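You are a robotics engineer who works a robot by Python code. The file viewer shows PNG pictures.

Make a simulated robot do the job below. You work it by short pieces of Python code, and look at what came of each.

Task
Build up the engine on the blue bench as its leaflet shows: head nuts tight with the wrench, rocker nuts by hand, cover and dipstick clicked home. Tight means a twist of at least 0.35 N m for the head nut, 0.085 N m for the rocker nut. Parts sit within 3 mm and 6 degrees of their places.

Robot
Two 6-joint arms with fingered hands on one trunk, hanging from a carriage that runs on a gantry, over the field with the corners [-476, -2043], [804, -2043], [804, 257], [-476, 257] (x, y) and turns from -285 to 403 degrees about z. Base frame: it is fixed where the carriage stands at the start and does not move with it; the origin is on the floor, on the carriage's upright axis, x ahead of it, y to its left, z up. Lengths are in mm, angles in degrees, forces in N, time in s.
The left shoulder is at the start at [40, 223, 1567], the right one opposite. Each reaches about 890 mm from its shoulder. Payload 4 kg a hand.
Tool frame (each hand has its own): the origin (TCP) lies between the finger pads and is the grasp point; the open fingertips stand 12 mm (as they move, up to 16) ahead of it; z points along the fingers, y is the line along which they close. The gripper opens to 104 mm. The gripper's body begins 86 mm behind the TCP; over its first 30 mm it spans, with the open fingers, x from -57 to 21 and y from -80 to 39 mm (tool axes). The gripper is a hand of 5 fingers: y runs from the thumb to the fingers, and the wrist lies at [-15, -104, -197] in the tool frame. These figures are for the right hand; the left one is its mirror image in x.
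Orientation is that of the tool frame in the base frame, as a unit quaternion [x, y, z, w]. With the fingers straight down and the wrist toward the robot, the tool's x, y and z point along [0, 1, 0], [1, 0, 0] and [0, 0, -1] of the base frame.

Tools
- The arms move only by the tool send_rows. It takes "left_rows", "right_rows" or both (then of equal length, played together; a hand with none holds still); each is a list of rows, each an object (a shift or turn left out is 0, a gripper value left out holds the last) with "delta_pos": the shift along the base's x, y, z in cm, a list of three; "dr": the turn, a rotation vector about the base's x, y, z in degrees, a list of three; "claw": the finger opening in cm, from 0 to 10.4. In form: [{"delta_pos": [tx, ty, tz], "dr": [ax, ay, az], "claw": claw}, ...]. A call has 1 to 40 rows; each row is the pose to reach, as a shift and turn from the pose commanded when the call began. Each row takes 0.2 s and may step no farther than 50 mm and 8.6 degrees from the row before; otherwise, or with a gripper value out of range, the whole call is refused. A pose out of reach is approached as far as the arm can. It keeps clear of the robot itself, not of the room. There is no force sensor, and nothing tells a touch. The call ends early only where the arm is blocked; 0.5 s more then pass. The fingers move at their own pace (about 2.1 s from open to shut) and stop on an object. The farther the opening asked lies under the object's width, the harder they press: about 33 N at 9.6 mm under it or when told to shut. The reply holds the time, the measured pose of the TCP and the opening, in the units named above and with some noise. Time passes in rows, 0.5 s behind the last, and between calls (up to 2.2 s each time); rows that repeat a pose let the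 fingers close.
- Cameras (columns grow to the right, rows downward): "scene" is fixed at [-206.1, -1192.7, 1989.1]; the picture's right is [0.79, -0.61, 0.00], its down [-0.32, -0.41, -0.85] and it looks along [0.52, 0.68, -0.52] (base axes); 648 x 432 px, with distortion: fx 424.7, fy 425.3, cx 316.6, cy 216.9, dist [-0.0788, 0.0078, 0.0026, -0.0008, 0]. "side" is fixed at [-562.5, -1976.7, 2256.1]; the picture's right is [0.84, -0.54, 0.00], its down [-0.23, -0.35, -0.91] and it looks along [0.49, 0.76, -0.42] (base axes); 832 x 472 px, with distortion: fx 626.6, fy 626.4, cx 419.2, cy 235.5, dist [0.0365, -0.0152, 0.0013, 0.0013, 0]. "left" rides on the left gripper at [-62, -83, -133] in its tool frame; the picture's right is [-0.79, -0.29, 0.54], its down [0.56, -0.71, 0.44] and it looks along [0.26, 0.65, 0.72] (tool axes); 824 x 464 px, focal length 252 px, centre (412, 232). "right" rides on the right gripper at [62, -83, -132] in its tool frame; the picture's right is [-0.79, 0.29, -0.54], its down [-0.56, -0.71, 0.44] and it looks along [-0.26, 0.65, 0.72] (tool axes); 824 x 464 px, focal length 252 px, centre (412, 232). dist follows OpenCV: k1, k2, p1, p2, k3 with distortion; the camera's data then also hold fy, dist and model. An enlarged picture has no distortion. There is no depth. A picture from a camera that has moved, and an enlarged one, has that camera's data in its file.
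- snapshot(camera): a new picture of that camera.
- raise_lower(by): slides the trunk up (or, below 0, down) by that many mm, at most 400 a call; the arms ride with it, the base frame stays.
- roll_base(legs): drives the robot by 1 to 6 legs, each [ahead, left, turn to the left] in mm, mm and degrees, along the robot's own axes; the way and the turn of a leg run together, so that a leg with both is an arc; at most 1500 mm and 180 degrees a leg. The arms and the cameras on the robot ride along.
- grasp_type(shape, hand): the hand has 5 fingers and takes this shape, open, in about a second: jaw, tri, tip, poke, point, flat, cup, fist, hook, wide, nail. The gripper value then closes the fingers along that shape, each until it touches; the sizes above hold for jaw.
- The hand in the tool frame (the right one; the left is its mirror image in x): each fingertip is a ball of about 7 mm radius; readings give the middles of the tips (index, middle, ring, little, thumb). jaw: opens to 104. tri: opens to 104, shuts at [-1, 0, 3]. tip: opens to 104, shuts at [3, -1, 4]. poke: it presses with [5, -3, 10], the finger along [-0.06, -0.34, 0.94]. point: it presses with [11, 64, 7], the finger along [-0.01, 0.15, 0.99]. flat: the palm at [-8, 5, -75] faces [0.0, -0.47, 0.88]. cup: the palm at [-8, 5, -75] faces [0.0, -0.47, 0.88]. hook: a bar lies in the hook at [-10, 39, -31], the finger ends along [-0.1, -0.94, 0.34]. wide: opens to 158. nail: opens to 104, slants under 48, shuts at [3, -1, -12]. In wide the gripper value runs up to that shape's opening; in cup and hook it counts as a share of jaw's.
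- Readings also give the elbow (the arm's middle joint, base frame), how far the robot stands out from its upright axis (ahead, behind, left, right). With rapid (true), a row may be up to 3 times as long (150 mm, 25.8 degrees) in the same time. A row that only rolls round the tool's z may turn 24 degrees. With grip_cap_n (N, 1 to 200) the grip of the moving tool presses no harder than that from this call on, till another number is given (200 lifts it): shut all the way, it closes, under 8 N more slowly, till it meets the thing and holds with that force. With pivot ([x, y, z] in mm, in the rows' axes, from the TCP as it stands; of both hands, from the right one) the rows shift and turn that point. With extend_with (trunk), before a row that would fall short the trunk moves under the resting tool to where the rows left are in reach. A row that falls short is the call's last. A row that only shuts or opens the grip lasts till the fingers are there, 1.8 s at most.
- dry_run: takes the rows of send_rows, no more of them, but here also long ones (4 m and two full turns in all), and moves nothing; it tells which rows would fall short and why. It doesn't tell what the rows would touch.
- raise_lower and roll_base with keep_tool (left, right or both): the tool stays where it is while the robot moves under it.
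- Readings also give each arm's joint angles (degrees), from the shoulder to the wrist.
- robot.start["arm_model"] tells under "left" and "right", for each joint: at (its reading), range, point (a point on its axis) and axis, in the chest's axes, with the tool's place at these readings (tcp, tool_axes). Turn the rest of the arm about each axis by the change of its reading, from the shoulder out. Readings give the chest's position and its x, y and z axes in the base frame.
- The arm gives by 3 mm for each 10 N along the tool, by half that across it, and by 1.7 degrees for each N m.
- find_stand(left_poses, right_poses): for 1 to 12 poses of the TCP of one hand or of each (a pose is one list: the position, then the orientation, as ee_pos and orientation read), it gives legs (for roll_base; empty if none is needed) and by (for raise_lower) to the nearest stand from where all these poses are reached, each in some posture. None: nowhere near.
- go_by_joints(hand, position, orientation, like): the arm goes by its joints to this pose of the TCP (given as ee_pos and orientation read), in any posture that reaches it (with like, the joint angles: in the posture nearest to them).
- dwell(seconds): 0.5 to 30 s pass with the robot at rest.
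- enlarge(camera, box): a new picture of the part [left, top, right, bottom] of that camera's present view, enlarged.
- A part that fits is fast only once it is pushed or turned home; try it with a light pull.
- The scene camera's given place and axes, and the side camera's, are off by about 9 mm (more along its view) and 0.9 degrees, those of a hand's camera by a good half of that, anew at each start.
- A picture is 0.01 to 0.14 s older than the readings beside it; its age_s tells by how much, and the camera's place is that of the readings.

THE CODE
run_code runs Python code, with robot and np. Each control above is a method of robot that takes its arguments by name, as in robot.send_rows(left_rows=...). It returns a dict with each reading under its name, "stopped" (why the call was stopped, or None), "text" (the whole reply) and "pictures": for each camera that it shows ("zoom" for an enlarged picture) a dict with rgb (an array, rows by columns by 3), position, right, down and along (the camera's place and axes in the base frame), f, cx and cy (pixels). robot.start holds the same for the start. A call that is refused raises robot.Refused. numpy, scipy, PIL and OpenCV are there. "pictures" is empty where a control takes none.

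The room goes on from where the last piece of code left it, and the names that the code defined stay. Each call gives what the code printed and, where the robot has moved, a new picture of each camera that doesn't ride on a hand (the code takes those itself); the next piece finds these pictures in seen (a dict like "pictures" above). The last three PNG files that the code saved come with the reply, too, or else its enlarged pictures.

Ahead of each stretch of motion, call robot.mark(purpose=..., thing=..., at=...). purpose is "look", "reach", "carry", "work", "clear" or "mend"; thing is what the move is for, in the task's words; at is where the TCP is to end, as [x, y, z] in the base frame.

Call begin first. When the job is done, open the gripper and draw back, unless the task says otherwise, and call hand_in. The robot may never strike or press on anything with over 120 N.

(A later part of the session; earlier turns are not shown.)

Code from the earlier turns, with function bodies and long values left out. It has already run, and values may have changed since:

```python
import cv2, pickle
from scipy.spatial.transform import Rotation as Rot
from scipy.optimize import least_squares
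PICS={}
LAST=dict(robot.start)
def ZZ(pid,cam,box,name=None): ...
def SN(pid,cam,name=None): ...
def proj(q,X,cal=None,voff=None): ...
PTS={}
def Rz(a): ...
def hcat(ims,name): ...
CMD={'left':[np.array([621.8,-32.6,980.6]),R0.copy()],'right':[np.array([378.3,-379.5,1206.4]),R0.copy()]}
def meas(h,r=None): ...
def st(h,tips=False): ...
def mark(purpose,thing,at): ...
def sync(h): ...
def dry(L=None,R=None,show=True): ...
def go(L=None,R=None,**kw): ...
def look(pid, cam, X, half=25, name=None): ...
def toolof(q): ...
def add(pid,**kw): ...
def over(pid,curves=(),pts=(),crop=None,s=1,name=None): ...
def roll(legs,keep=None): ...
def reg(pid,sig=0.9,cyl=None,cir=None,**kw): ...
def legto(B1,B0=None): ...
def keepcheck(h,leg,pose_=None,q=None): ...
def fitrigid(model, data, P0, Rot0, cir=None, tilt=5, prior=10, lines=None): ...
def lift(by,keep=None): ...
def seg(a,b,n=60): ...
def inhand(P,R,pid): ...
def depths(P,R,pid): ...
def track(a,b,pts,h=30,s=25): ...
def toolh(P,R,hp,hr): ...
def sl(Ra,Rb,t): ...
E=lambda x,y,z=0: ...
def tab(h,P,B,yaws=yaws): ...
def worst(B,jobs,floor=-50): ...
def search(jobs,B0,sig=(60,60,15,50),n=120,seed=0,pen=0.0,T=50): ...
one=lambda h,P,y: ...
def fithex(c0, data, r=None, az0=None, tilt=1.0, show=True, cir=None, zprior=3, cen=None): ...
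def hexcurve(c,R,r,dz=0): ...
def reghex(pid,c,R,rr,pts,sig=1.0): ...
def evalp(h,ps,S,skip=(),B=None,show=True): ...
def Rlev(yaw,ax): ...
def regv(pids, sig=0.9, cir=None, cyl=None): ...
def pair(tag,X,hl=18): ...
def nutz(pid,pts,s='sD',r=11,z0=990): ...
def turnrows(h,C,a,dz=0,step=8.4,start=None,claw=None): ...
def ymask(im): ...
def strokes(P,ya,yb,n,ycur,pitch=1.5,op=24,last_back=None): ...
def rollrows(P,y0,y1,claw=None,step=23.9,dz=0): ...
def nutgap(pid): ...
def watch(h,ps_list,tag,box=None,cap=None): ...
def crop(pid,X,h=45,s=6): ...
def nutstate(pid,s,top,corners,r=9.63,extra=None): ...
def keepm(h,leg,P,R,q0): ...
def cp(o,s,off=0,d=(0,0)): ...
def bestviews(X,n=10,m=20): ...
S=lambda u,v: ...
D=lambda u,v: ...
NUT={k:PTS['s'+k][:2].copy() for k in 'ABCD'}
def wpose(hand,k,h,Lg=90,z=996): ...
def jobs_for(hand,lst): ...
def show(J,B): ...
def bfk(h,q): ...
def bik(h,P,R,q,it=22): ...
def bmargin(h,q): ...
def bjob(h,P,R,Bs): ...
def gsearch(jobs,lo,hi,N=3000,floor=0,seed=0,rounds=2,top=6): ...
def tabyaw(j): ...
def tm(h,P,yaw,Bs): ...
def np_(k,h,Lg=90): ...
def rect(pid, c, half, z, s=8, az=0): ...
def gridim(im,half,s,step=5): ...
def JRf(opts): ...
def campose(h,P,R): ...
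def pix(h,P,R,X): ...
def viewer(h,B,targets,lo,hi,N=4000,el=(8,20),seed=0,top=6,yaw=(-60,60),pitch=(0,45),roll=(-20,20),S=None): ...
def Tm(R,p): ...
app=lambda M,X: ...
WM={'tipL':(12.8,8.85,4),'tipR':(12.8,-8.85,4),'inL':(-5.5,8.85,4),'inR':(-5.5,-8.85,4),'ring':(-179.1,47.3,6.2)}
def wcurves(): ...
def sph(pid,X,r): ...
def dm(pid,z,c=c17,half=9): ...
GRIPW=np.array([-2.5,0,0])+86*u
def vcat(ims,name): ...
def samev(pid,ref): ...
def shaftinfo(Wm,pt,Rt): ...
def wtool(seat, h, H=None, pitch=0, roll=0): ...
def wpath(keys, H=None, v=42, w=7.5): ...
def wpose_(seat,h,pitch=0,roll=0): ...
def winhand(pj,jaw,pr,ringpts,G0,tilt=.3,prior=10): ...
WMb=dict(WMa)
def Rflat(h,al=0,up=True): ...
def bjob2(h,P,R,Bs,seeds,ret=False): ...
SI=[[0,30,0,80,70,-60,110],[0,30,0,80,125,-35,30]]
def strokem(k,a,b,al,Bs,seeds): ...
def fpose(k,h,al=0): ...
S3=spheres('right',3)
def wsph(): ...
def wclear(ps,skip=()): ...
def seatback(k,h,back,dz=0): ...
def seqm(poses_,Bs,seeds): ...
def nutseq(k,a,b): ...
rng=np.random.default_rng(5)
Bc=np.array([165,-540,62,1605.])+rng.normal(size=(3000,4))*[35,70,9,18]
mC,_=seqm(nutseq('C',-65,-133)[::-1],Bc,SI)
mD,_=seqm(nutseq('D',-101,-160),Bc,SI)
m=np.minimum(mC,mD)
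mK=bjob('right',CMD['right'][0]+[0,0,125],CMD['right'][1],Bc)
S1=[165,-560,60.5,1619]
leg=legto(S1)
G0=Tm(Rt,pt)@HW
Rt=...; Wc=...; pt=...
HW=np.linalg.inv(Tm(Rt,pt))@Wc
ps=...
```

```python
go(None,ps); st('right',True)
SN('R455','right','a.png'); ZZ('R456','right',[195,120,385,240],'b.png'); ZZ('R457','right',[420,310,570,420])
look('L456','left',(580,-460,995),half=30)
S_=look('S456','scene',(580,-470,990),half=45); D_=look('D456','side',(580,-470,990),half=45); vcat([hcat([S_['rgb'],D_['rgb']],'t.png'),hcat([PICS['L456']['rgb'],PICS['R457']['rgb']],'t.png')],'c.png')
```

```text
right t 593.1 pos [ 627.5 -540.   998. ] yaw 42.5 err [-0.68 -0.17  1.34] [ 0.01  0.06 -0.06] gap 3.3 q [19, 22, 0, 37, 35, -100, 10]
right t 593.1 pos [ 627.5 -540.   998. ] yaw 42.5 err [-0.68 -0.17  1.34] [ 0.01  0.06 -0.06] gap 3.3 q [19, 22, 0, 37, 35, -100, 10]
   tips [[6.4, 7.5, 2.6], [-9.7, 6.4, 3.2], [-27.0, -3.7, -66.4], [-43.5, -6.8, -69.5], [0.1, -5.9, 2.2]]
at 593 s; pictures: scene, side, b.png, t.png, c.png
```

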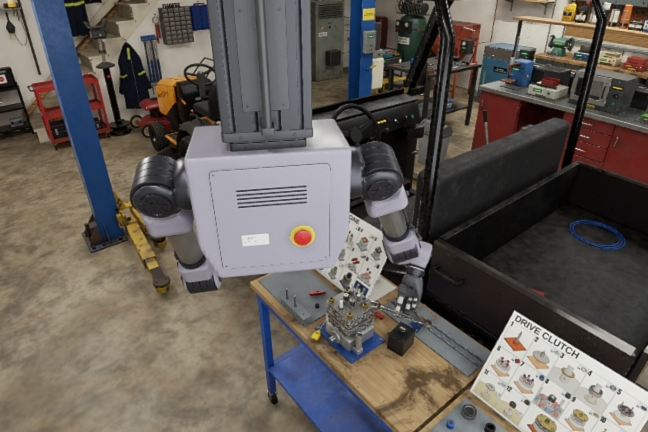

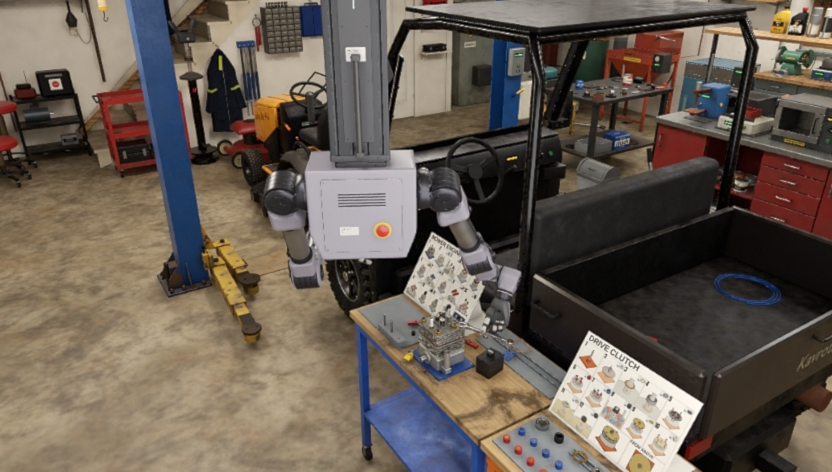

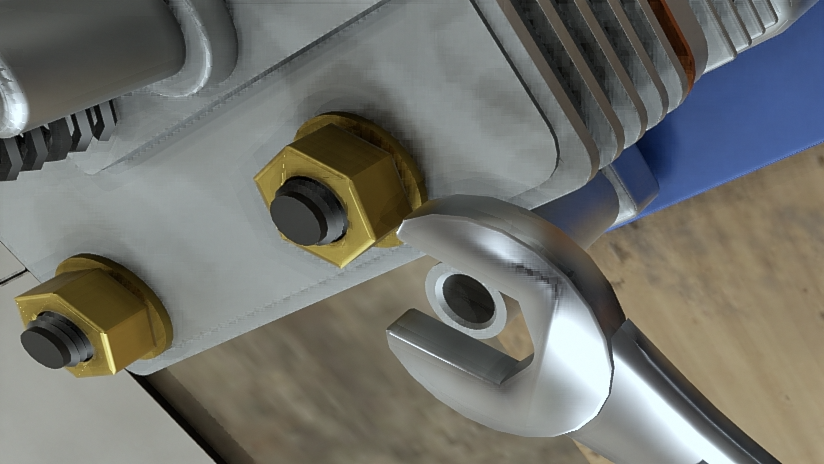

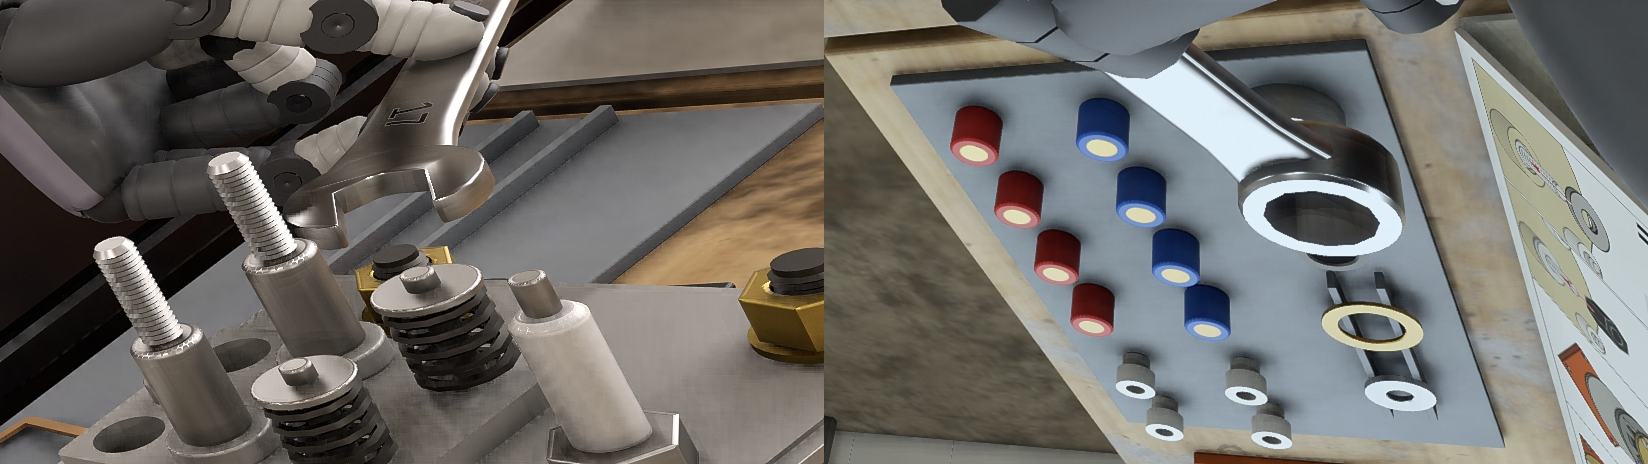

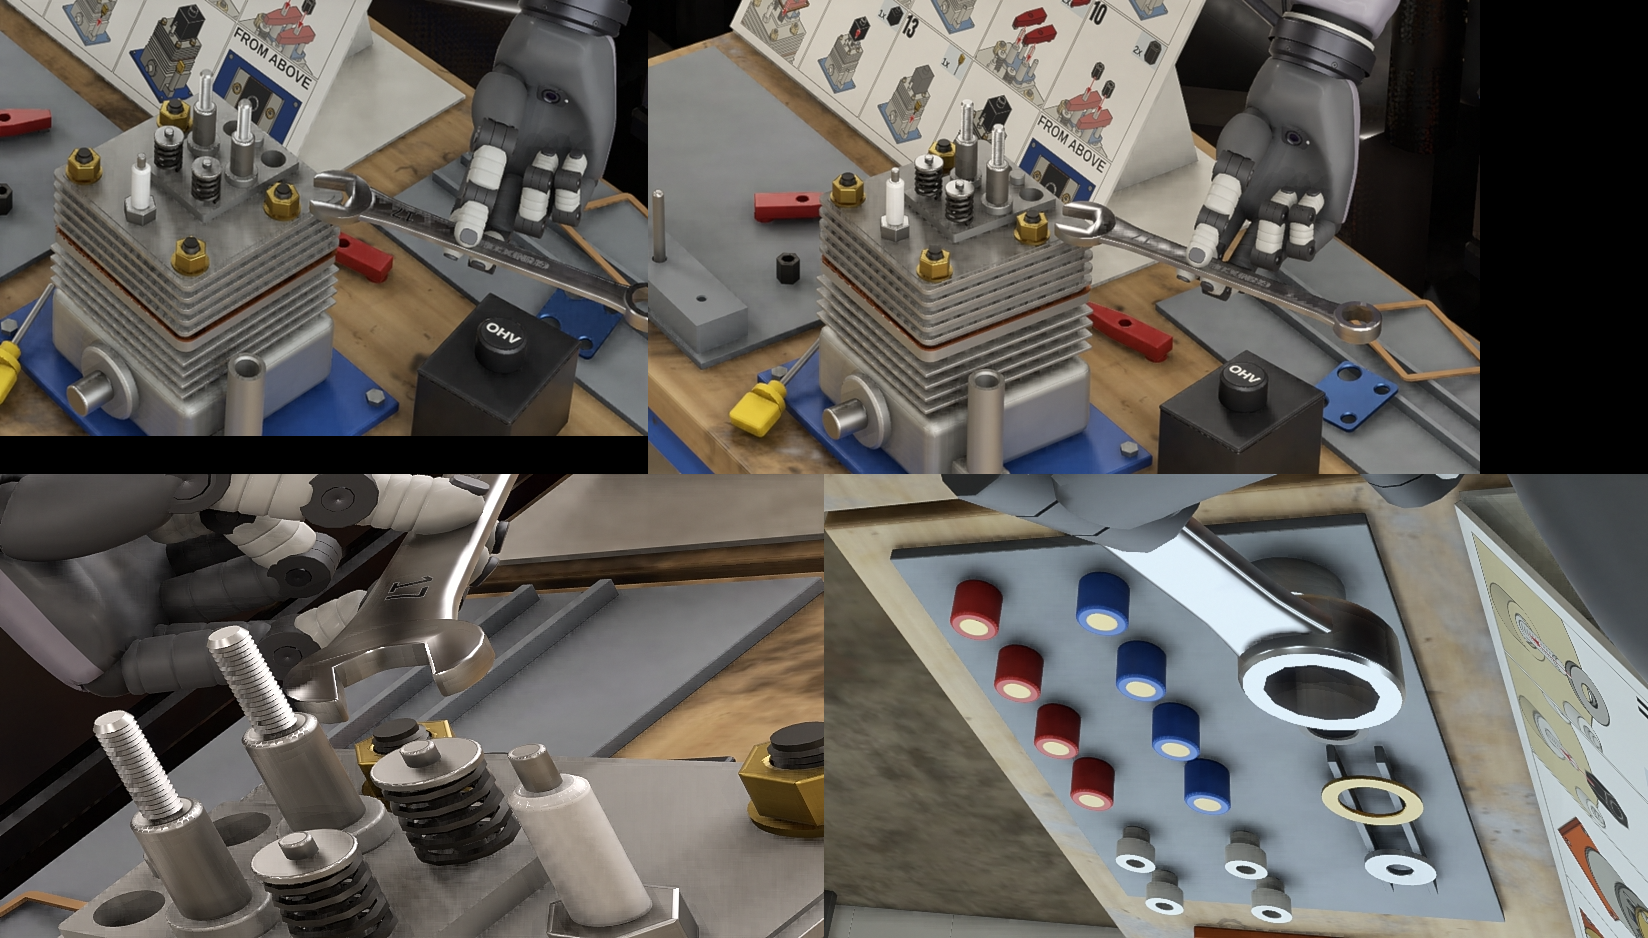

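```python
add('R456',sC=(297,219),sD=(46,348)); reg('R456',sig=1.5)
add('L456',sC=(395,252),Fr2=(228,159),Fr1=(113,243),Fv2=(417,273),Fv1=(295,366),Fplug=(527,277),sD=(800,258)); reg('L456',sig=1.5)
def hexaz(pid,k,pts,z=992.2):
    out=[]
    def res(x): 
        C=np.array([[x[0]+9.8*np.cos(np.radians(x[3]+60*i)),x[1]+9.8*np.sin(np.radians(x[3]+60*i)),x[2]] for i in range(6)]); uv=proj(pid,C)
        r=[uv[np.argmin(np.linalg.norm(uv-np.array(p)-.5,axis=1))]-np.array(p)-.5 for p in pts]
        return np.r_[np.ravel(r),(x[:2]-NUT[k])*3]
    b=min((least_squares(res,[*NUT[k],z,a]) for a in (0,20,40)),key=lambda s:s.cost); print(k,'az %.1f top %.2f'%(b.x[3]%60,b.x[2]),'dxy',(b.x[:2]-NUT[k]).round(2),'rms %.1f'%np.sqrt(2*b.cost/len(pts))); return b.x[3]%60
cC=hexaz('R456','C',[(255,178),(288,146),(349,176),(376,238),(342,267)])
cD=hexaz('R456','D',[(15,299),(48,290),(100,330),(113,374),(78,377)])
pt,Rt=toolof('R456'); G0=Tm(Rt,pt)@HW
RP_=[(451,231),(455,217),(472,207),(499,205),(529,210),(555,222),(569,238),(565,254),(547,264),(517,267),(486,260),(463,247)]
def wfit(data,ring=None,own=None):
    global HW
    pt,Rt=toolof(own); G0=Tm(Rt,pt)@HW
    P,R=fitrigid(WMb,data,G0[:3,3],G0[:3,:3],cir={ring[0]:[(WM['ring'],9.7,ring[1])]} if ring else None,tilt=5 if ring else 1,prior=5)
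    Wm=Tm(R,P); Ws=R@Rz(-15); HW=np.linalg.inv(Tm(Rt,pt))@Wm; CMD['right']=[pt.copy(),Rt.copy()]
    print('h %.1f roll %.1f pitch %.1f'%(np.degrees(np.arctan2(-Ws[1,0],-Ws[0,0])),np.degrees(np.arcsin(Ws[2,1])),np.degrees(np.arcsin(Ws[2,0]))),'grip in tool',app(HW,GRIPW+[0,0,.5])); return Wm
Wc=wfit({'R456':dict(tipR=(398,234),inR=(521,299),inL=(502,384),tipL=(388,329)),'L456':dict(tipL=(438,203),tipR=(338,229),inL=(427,169),inR=(333,196))},('R457',[(u-10,v-11) for u,v in RP_]),'R456')
over('R456',[app(Wc,c) for c in wcurves()],name='a.png'); over('L456',[app(Wc,c) for c in wcurves()],name='b.png'); over('R457',[app(Wc,c) for c in wcurves()],name='c.png')
print('nut in wrench frame',app(np.linalg.inv(Wc),[*NUT['C'],988]))
```

```text
R456 off [ 0.17 -0.12  0.99] [-0.    0.01 -0.05] res [ 0.7  0.9 -0.9 -1.2]
L456 off [-1.95  2.07 -0.37] [-0.    0.03  0.  ] res [ 1.1 -0.2 -4.   0.2 -1.9  0.9 -0.4 -0.7  1.4 -0.9  0.4  0.3  0.1  0.4]
C az 9.8 top 992.18 dxy [-0.14  0.09] rms 1.0
D az 49.2 top 992.35 dxy [-0.06 -0.08] rms 1.7
origin [ 591.5  -469.58  994.42] yaw 129.62 up [-0.45  0.38] res [ 2.9  0.8 -2.  -3.5 -2.5 -2.5  1.9 -2.2 -1.2 -2.6  4.  -1.8 -0.2 -0.7  2.9 -0.7  0.3  1.3  1.7  0.8  0.2 -0.2  0.2  0.8  1.1  1.2  0.3 -0.6]
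h -65.4 roll -0.3 pitch -0.5 grip in tool [-8.09  0.83  3.52]
nut in wrench frame [29.77 -0.65 -6.12]
at 593 s; pictures: a.png, b.png, c.png
```

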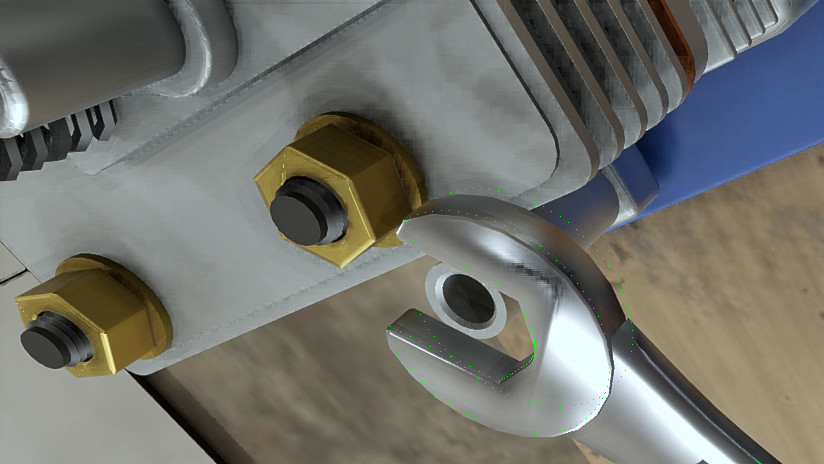

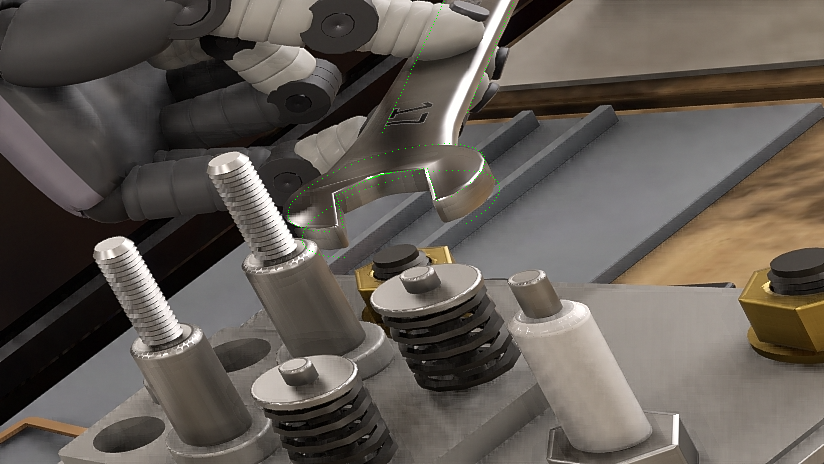

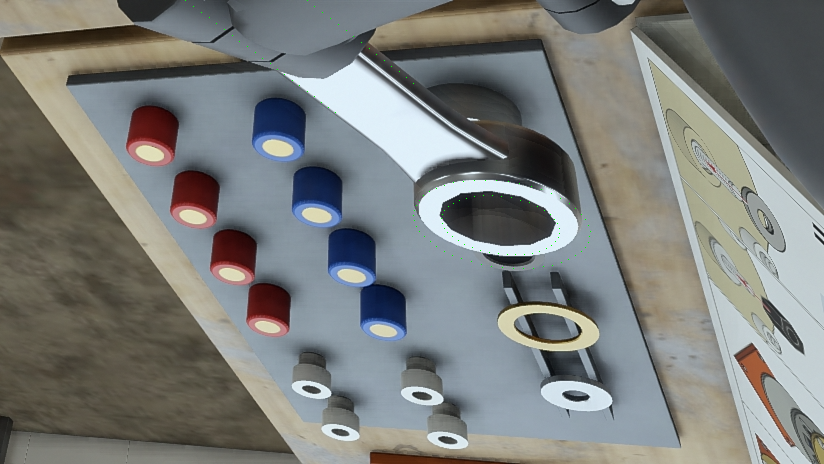

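```python
ZW=987.8
mark('reach','head nut',fpose('C',-65.2)[0])
ps=wpath([wpose_(seatback('C',-65.2,24,1.5),-65.2),wpose_(seatback('C',-65.2,20,0),-65.2)],v=6)
go(None,ps); st('right')
ZZ('R458','right',[225,140,375,250],'a.png'); look('L458','left',(580,-460,995),half=30,name='b.png')
```

```text
right t 594.0 pos [ 622.8 -531.4  988.9] yaw 44.9 err [-0.02  1.64 -1.39] [-0.08 -0.14 -0.08] gap 3.3 q [23, 21, 0, 30, 33, -97, 8]
right t 594.0 pos [ 622.8 -531.4  988.9] yaw 44.9 err [-0.02  1.64 -1.39] [-0.08 -0.14 -0.08] gap 3.3 q [23, 21, 0, 30, 33, -97, 8]
at 594 s; pictures: scene, side, a.png, b.png
```

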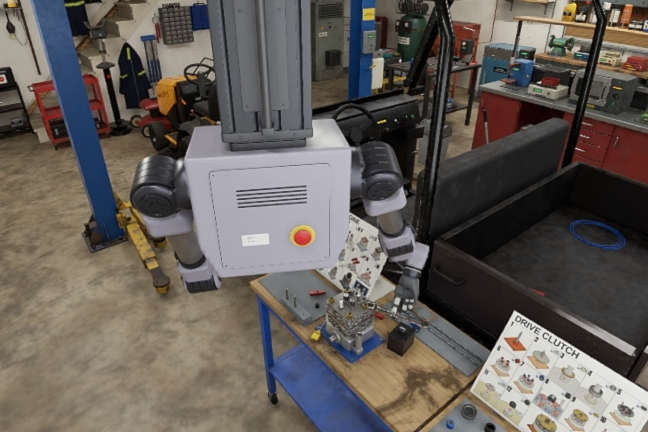

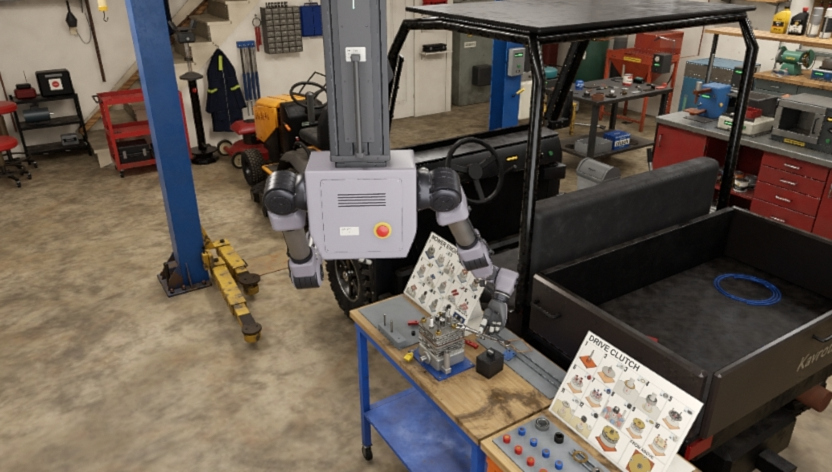

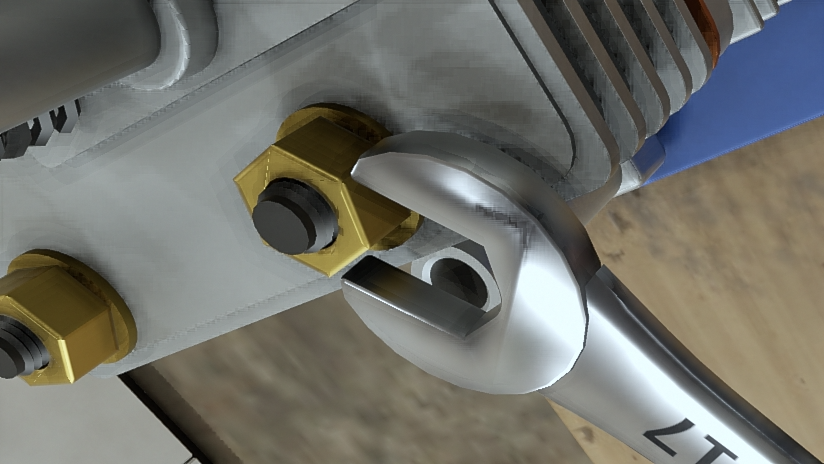

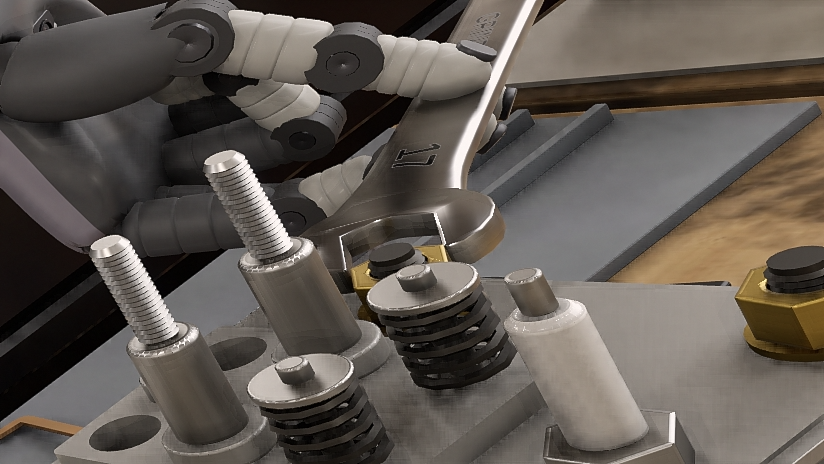

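```python
LREF={'L456':dict(sC=(395,252),Fr2=(228,159),Fr1=(113,243),Fv2=(417,273),Fv1=(295,366),Fplug=(527,277),sD=(800,258))}
def regtrack(pid,ref,names=None,h=14,s=20,sig=1.5,thr=.8):
    # register a picture by tracking the named points of a reference picture of the same camera
    q,r=PICS[pid],PICS[ref]; A=cv2.cvtColor(r['rgb'],cv2.COLOR_RGB2GRAY); Bm=cv2.cvtColor(q['rgb'],cv2.COLOR_RGB2GRAY); out={}
    pad=h+s+2; A=cv2.copyMakeBorder(A,pad,pad,pad,pad,cv2.BORDER_REPLICATE); Bm=cv2.copyMakeBorder(Bm,pad,pad,pad,pad,cv2.BORDER_REPLICATE)
    for k,(u,v) in LREF[ref].items():
        if names and k not in names: continue
        u0,v0=np.round(proj(q,PTS[k])-proj(r,PTS[k])+[u,v]).astype(int)
        if not(5<u0<q['rgb'].shape[1]-5 and 5<v0<q['rgb'].shape[0]-5): continue
        T=A[v+pad-h:v+pad+h+1,u+pad-h:u+pad+h+1]; I=Bm[v0+pad-h-s:v0+pad+h+s+1,u0+pad-h-s:u0+pad+h+s+1]
        _,mx,_,l=cv2.minMaxLoc(cv2.matchTemplate(I,T,cv2.TM_CCOEFF_NORMED))
        if mx>thr: out[k]=(u0+l[0]-s,v0+l[1]-s)
    add(pid,**out); print(list(out)); reg(pid,sig=sig)
regtrack('L458','L456')
add('R458',sC=(281,227)); reg('R458',sig=1.5,cir=None)
cC=hexaz('R458','C',[(235,181),(273,146),(342,180),(370,248),(331,277)])
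Wc=wfit({'R458':dict(tipR=(351,175),inR=(484,246),inL=(463,337),tipL=(344,278)),'L458':dict(tipL=(447,246),inL=(436,212),inR=(341,237))},None,'R458')
print('nut in wrench frame',app(np.linalg.inv(Wc),[*NUT['C'],ZW]))
```

```text
['sC', 'Fr2', 'Fr1', 'Fv2', 'Fv1', 'Fplug', 'sD']
L458 off [-1.69  2.29 -0.59] [-0.    0.02 -0.01] res [ 2.  -0.5 -3.2 -0.2 -1.9  0.5 -0.1 -0.4  1.6 -0.4  0.1  0.5 -0.   0.6]
R458 off [-0.09 -0.21  0.14] [-0.  0.  0.] res [-0.  0.]
C az 10.1 top 992.13 dxy [-0.08 -0.24] rms 1.0
origin [ 585.48 -460.61  987.25] yaw 130.10 up [-0.66 -0.4 ] res [ 2.7  2.2 -1.  -2.7 -0.  -0.5 -0.2 -0.9 -0.2 -1.6 -0.2 -0.9  1.9 -0.3]
h -64.9 roll -0.8 pitch 0.1 grip in tool [-8.32 -0.    2.87]
nut in wrench frame [18.96  0.26  0.6 ]
at 594 s; pictures: none, as the robot has not moved
```

```python
hC=-64.9
ps=wpath([wpose_(seatback('C',hC,0.3,0.2),hC)],v=5.5); go(None,ps); st('right')
ZZ('R459','right',[225,140,375,250],'a.png'); look('L459','left',(575,-450,995),half=30,name='b.png'); ZZ('R460','right',[420,310,570,420],'c.png')
```

```text
right t 595.3 pos [ 610.2 -518.5  990.6] yaw 46.1 err [ 0.12 -0.84  1.09] [-0.39  0.25  0.03] gap 3.3 q [23, 19, 0, 31, 33, -98, 10]
right t 595.3 pos [ 610.2 -518.5  990.6] yaw 46.1 err [ 0.12 -0.84  1.09] [-0.39  0.25  0.03] gap 3.3 q [23, 19, 0, 31, 33, -98, 10]
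at 595 s; pictures: scene, side, a.png, b.png, c.png
```

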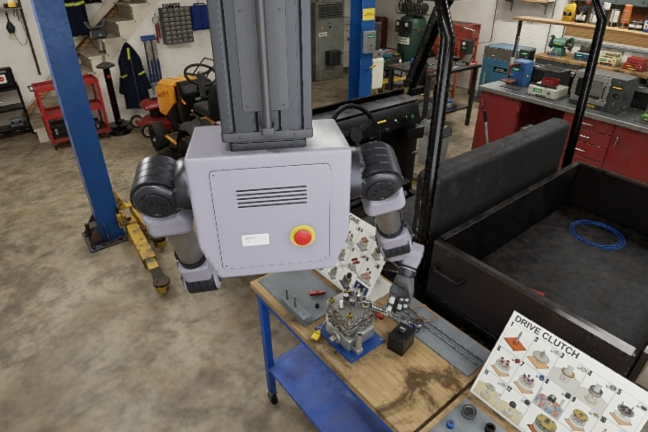

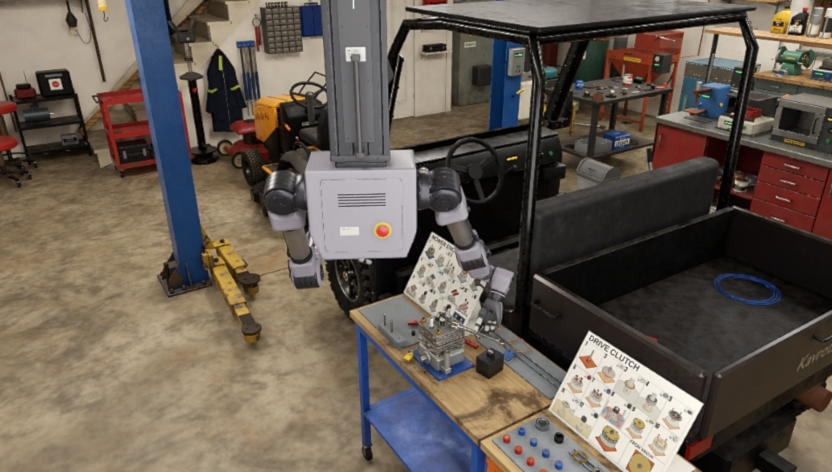

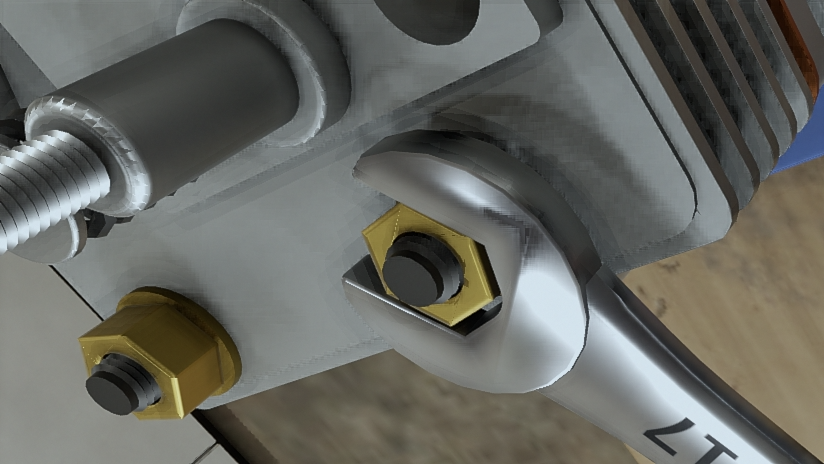

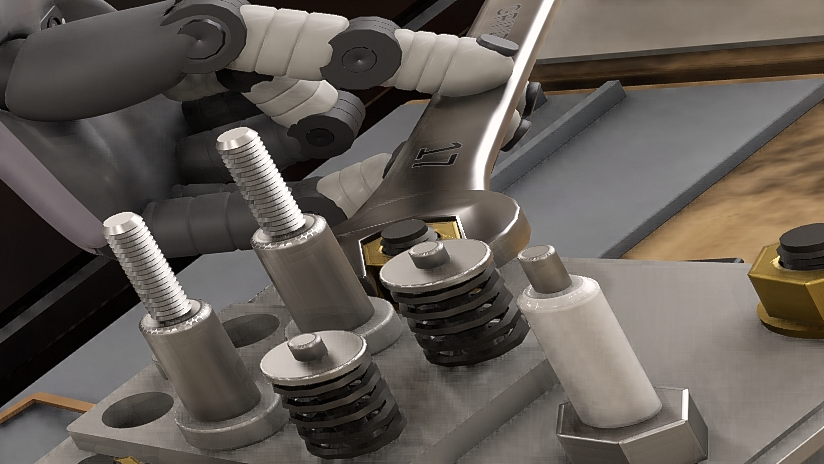

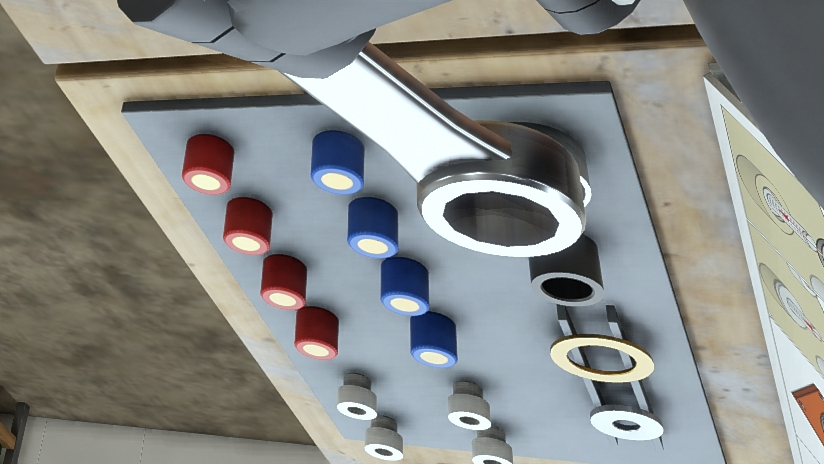

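```python
mark('work','head nut',fpose('C',-100)[0])
WN=[460]
def wturn(k,h1,back=-0.3,dz=0,step=4.5,lbox=None,show=True):
    Wc_=Tm(CMD['right'][1],CMD['right'][0])@HW; Ws=Wc_[:3,:3]@Rz(-15); h0=np.degrees(np.arctan2(-Ws[1,0],-Ws[0,0])); h0=h1+(h0-h1+180)%360-180
    n=max(1,int(np.ceil(abs(h1-h0)/step))); ps=[]
    for h in np.linspace(h0,h1,n+1)[1:]: ps.append((*wtool(seatback(k,h,back,dz),h),None))
    go(None,ps); p,R=meas('right'); e=p-CMD['right'][0]; er=np.degrees(Rot.from_matrix(R@CMD['right'][1].T).as_rotvec())
    print('t',LAST['t'],'h',h1,'err radial/lag/up',(Rz(h1).T@e).round(1),'rot',er.round(2),'tips',np.array(LAST['right_fingertips'])[[0,1,4]].tolist(),'gap',LAST['right_finger_gap'])
    WN[0]+=1; i=WN[0]; ZZ('R%dj'%i,'right',[225,140,375,250]); ZZ('R%dr'%i,'right',[420,310,570,420]); ZZ('R%dt'%i,'right',[320,205,470,315]); look('L%d'%i,'left',(*NUT[k],992),half=20)
    if show: vcat([np.hstack([PICS['R%dj'%i]['rgb'],PICS['R%dr'%i]['rgb']]),np.hstack([PICS['R%dt'%i]['rgb'],PICS['L%d'%i]['rgb']])],'a.png')
    print('pics',i); return i
wturn('C',-77)
```

```text
right t 596.4 pos [ 594.7 -523.5  990.6] yaw 32.9 err [ 0.68 -0.2   1.29] [-0.34 -0.13  0.35] gap 2.6 q [12, 23, 0, 48, 46, -101, 24]
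t 596.4 h -77 err radial/lag/up [0.3 0.6 1.3] rot [-0.34 -0.13  0.35] tips [[6.4, 7.5, 2.6], [-9.7, 6.4, 3.2], [-0.9, -6.2, 1.7]] gap 2.6
pics 461
at 596 s; pictures: scene, side, a.png
```

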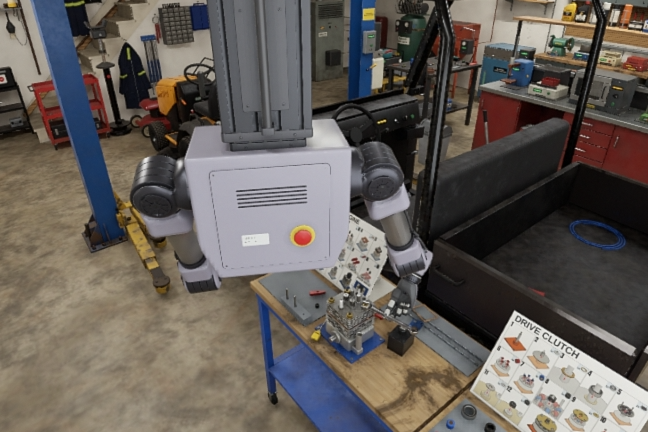

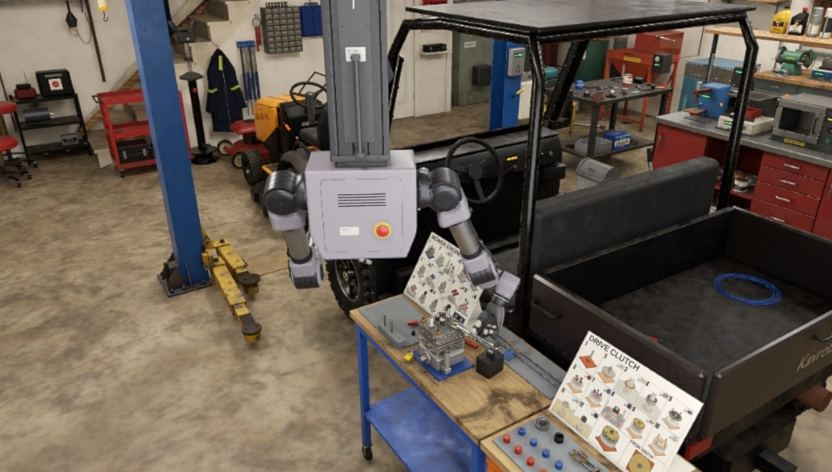

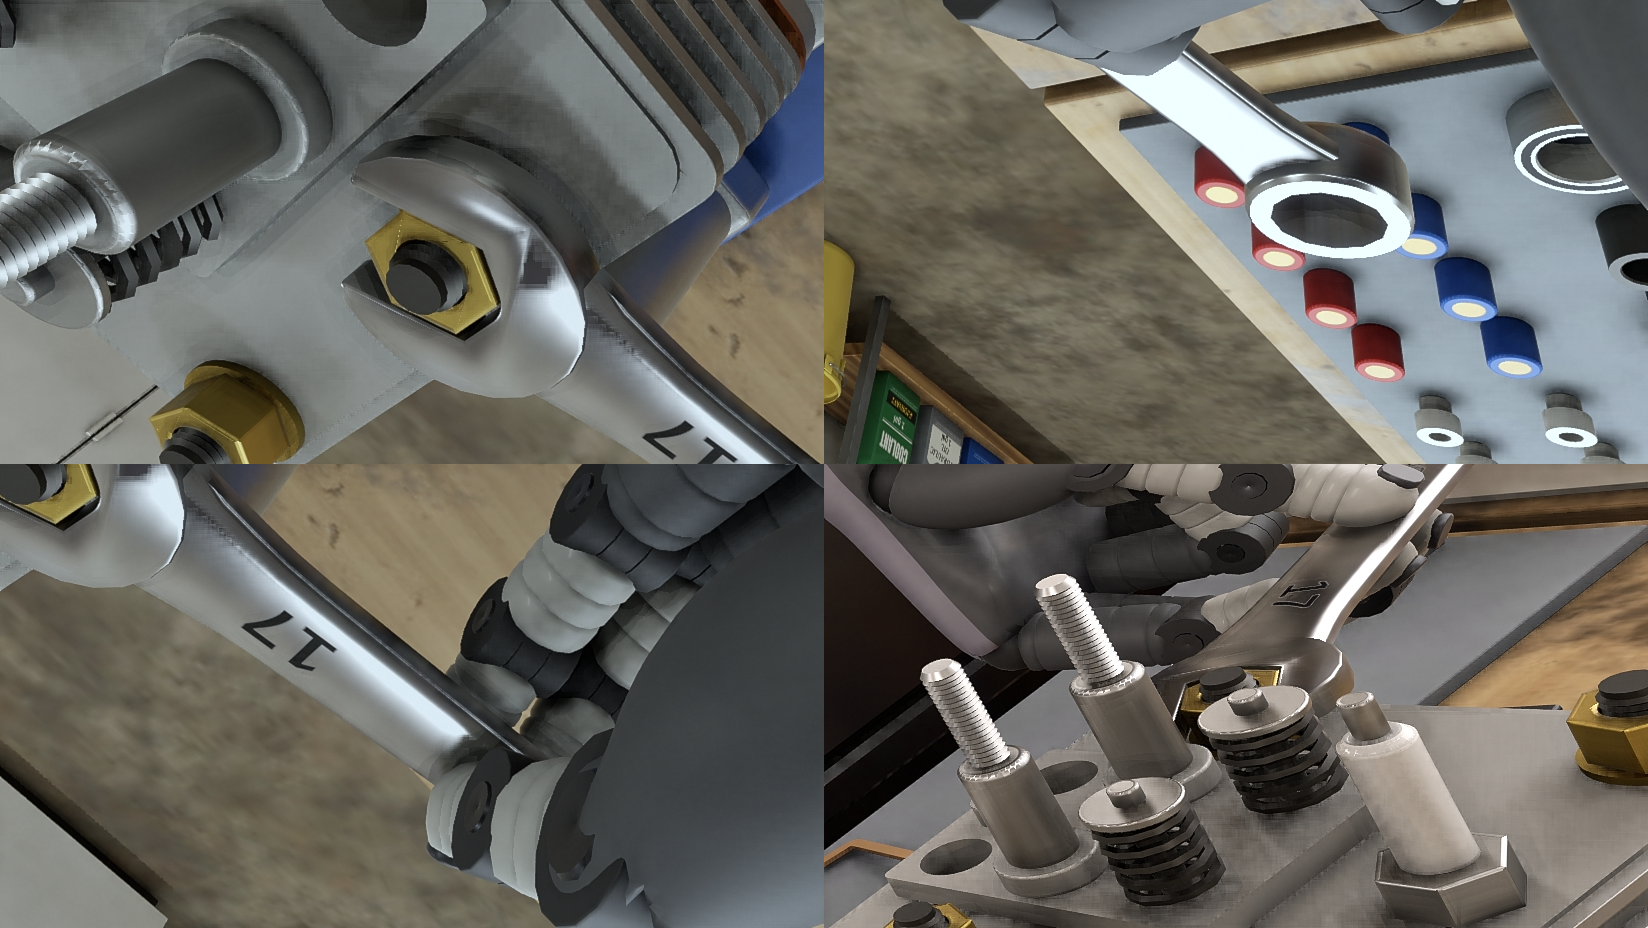

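```python
wturn('C',-87,step=5)
```

```text
right t 597.2 pos [ 580.8 -527.3  991.6] yaw 23.4 err [ 0.48 -1.53  2.29] [-0.22  0.01  0.03] gap 2.5 q [3, 26, 0, 59, 57, -98, 35]
t 597.2 h -87 err radial/lag/up [1.6 0.4 2.3] rot [-0.22  0.01  0.03] tips [[6.4, 7.5, 2.6], [-9.7, 6.4, 3.2], [-0.9, -6.2, 1.7]] gap 2.5
pics 462
at 597 s; pictures: scene, side, a.png
```

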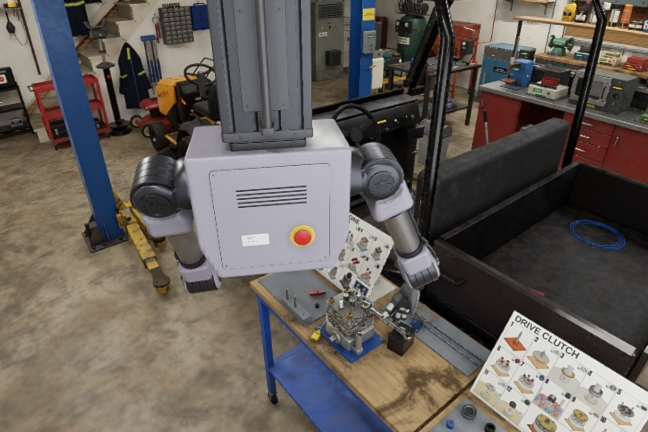

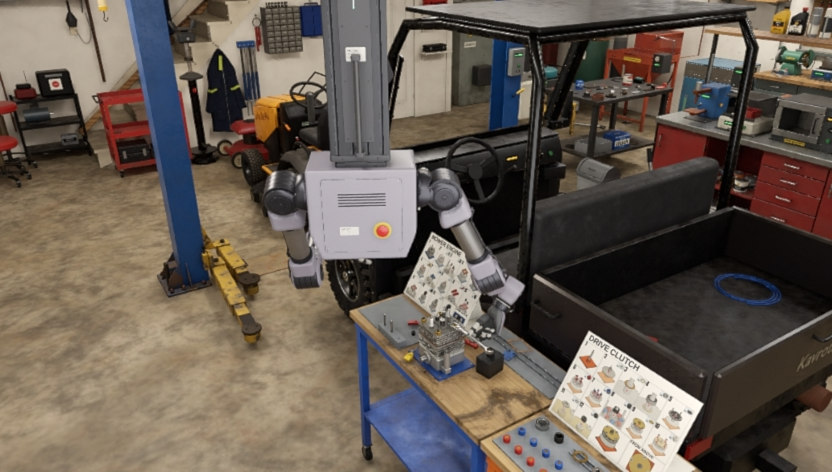

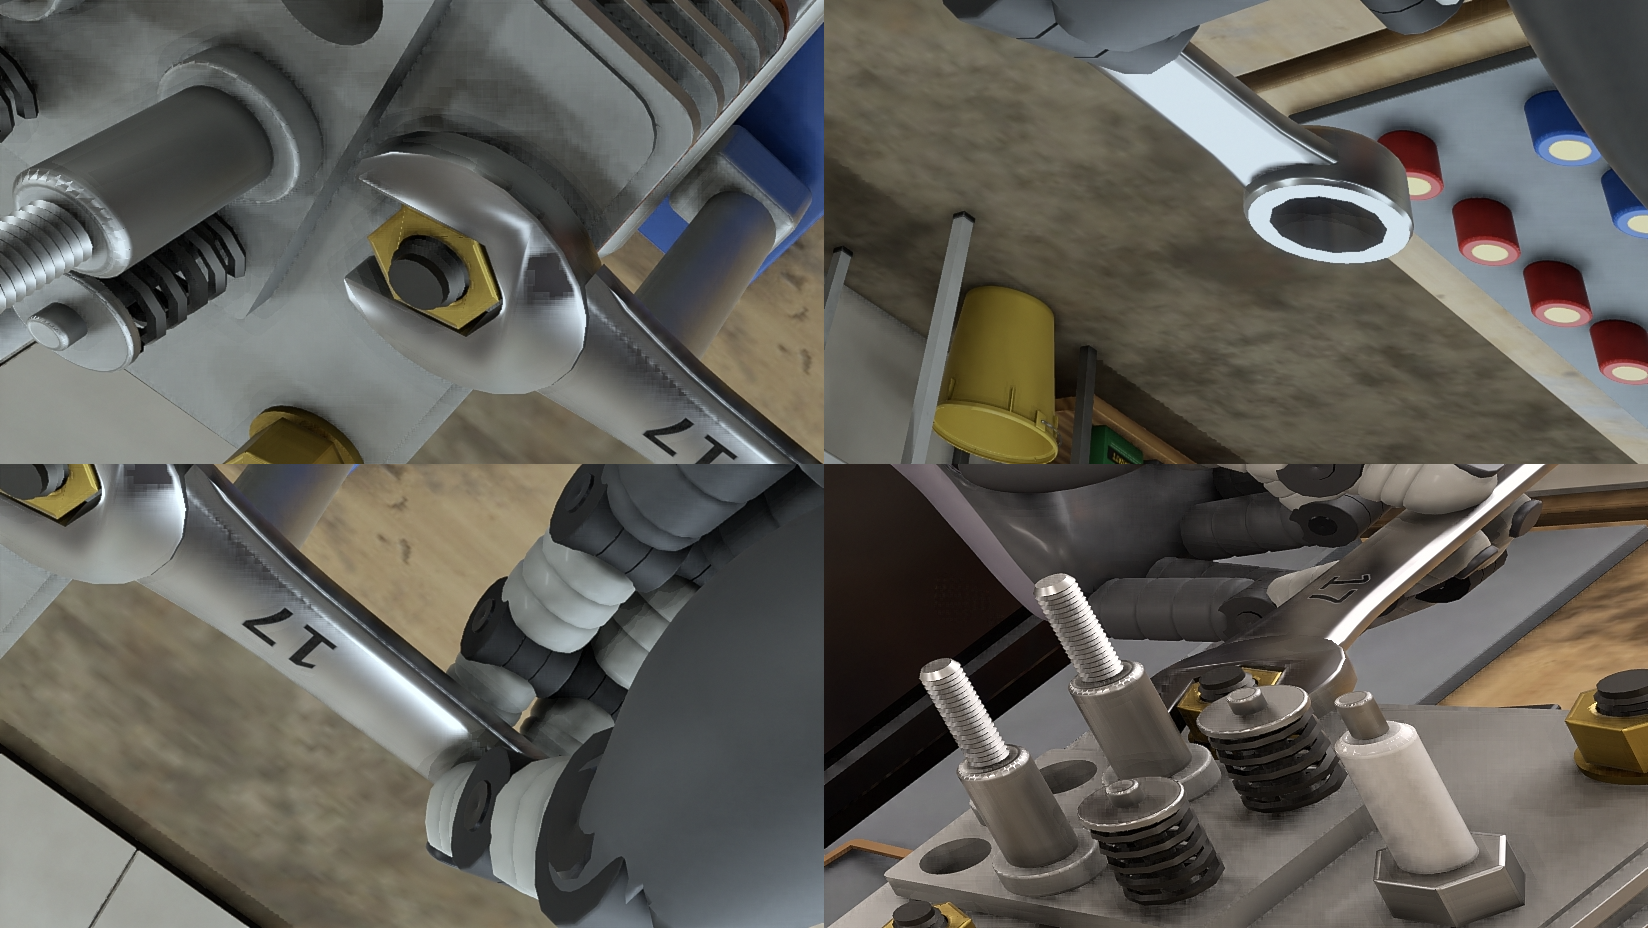

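```python
wturn('C',-99,step=6,back=-0.8,dz=-0.7)
```

```text
right t 598.0 pos [ 564.8 -526.4  990.9] yaw 9.9 err [ 1.21 -1.35  2.29] [-0.54  0.19  0.14] gap 2.5 q [-6, 28, 0, 68, 68, -91, 47]
t 598.0 h -99 err radial/lag/up [1.1 1.4 2.3] rot [-0.54  0.19  0.14] tips [[6.4, 7.5, 2.6], [-9.7, 6.4, 3.2], [-0.9, -6.2, 1.7]] gap 2.5
pics 463
at 598 s; pictures: scene, side, a.png
```

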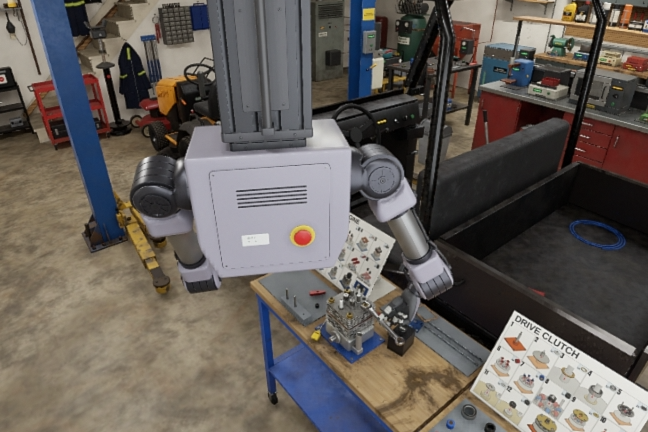

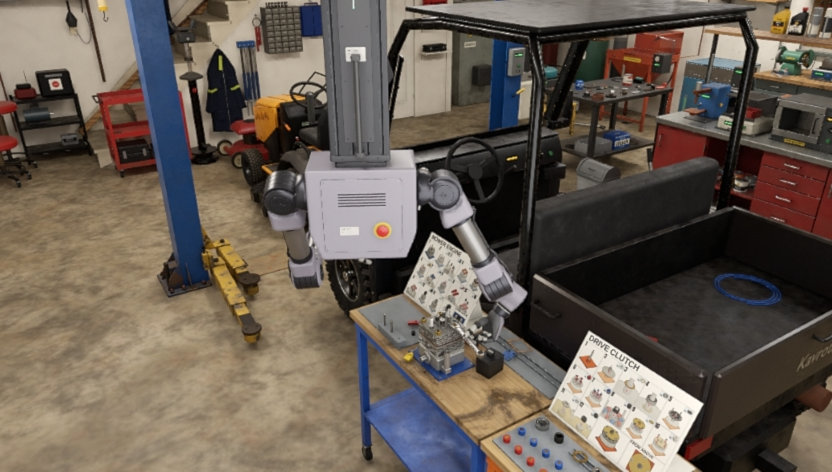

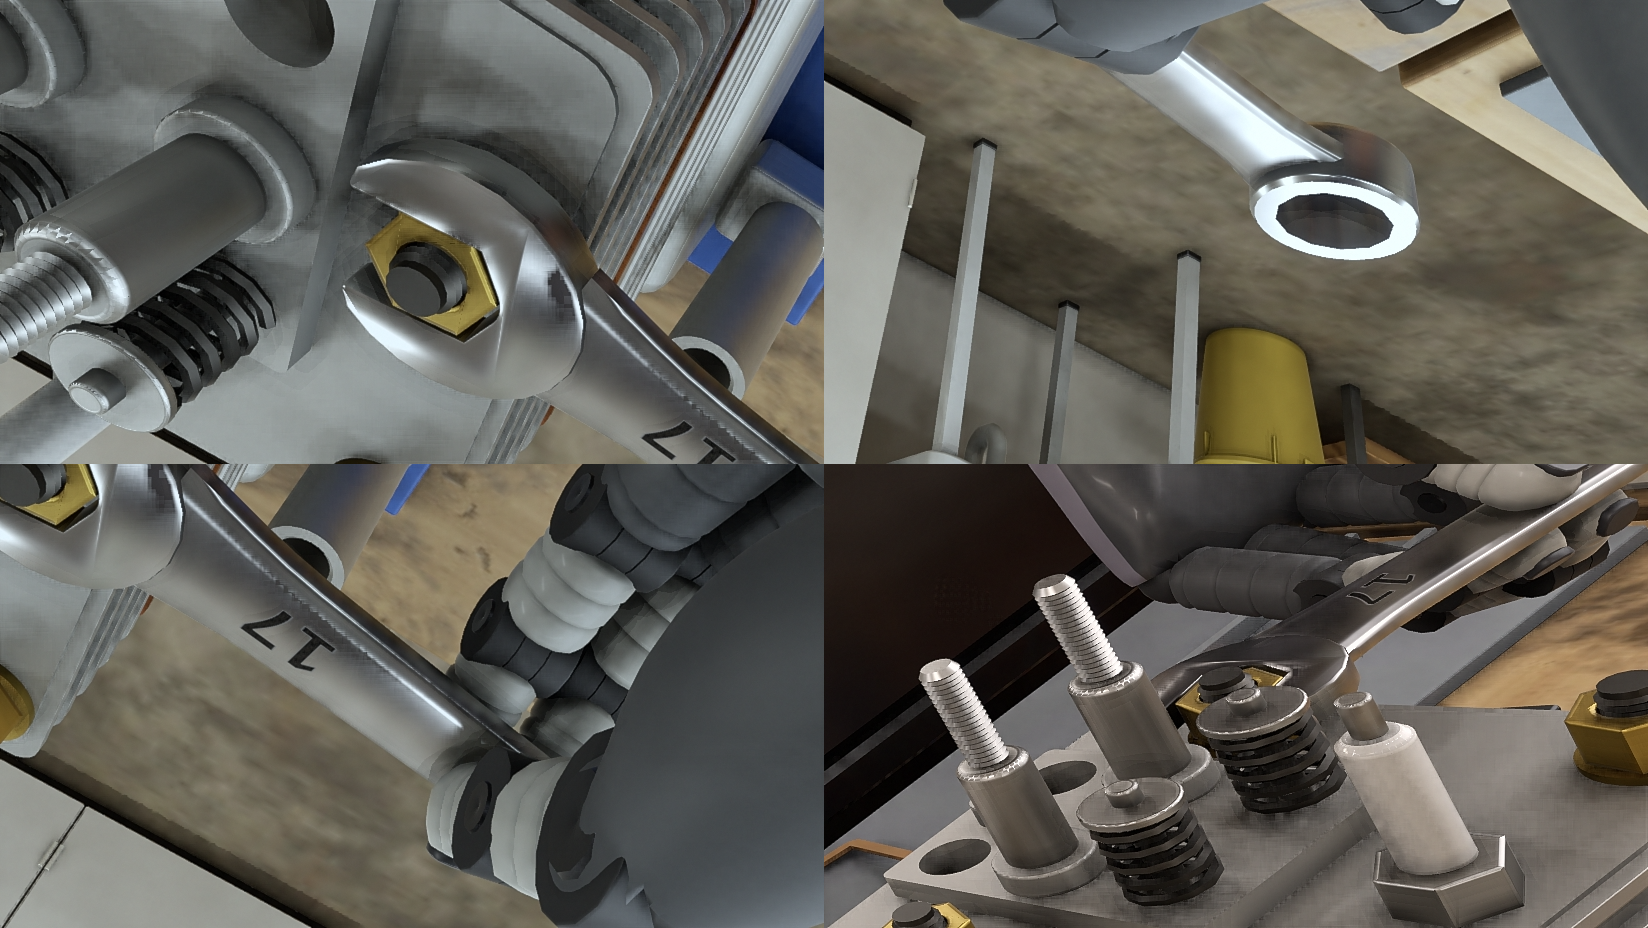

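```python
wturn('C',-113,step=7,back=-0.8,dz=-1.0)
```

```text
right t 598.8 pos [ 546.2 -523.3  989.8] yaw -2.6 err [ 1.39 -2.88  1.49] [-0.16  0.42 -0.05] gap 2.0 q [-15, 30, 0, 77, 76, -79, 58]
t 598.8 h -113 err radial/lag/up [2.1 2.4 1.5] rot [-0.16  0.42 -0.05] tips [[5.4, 6.7, 3.3], [-9.7, 6.4, 3.2], [-1.2, -7.2, 1.9]] gap 2.0
pics 464
at 599 s; pictures: scene, side, a.png
```

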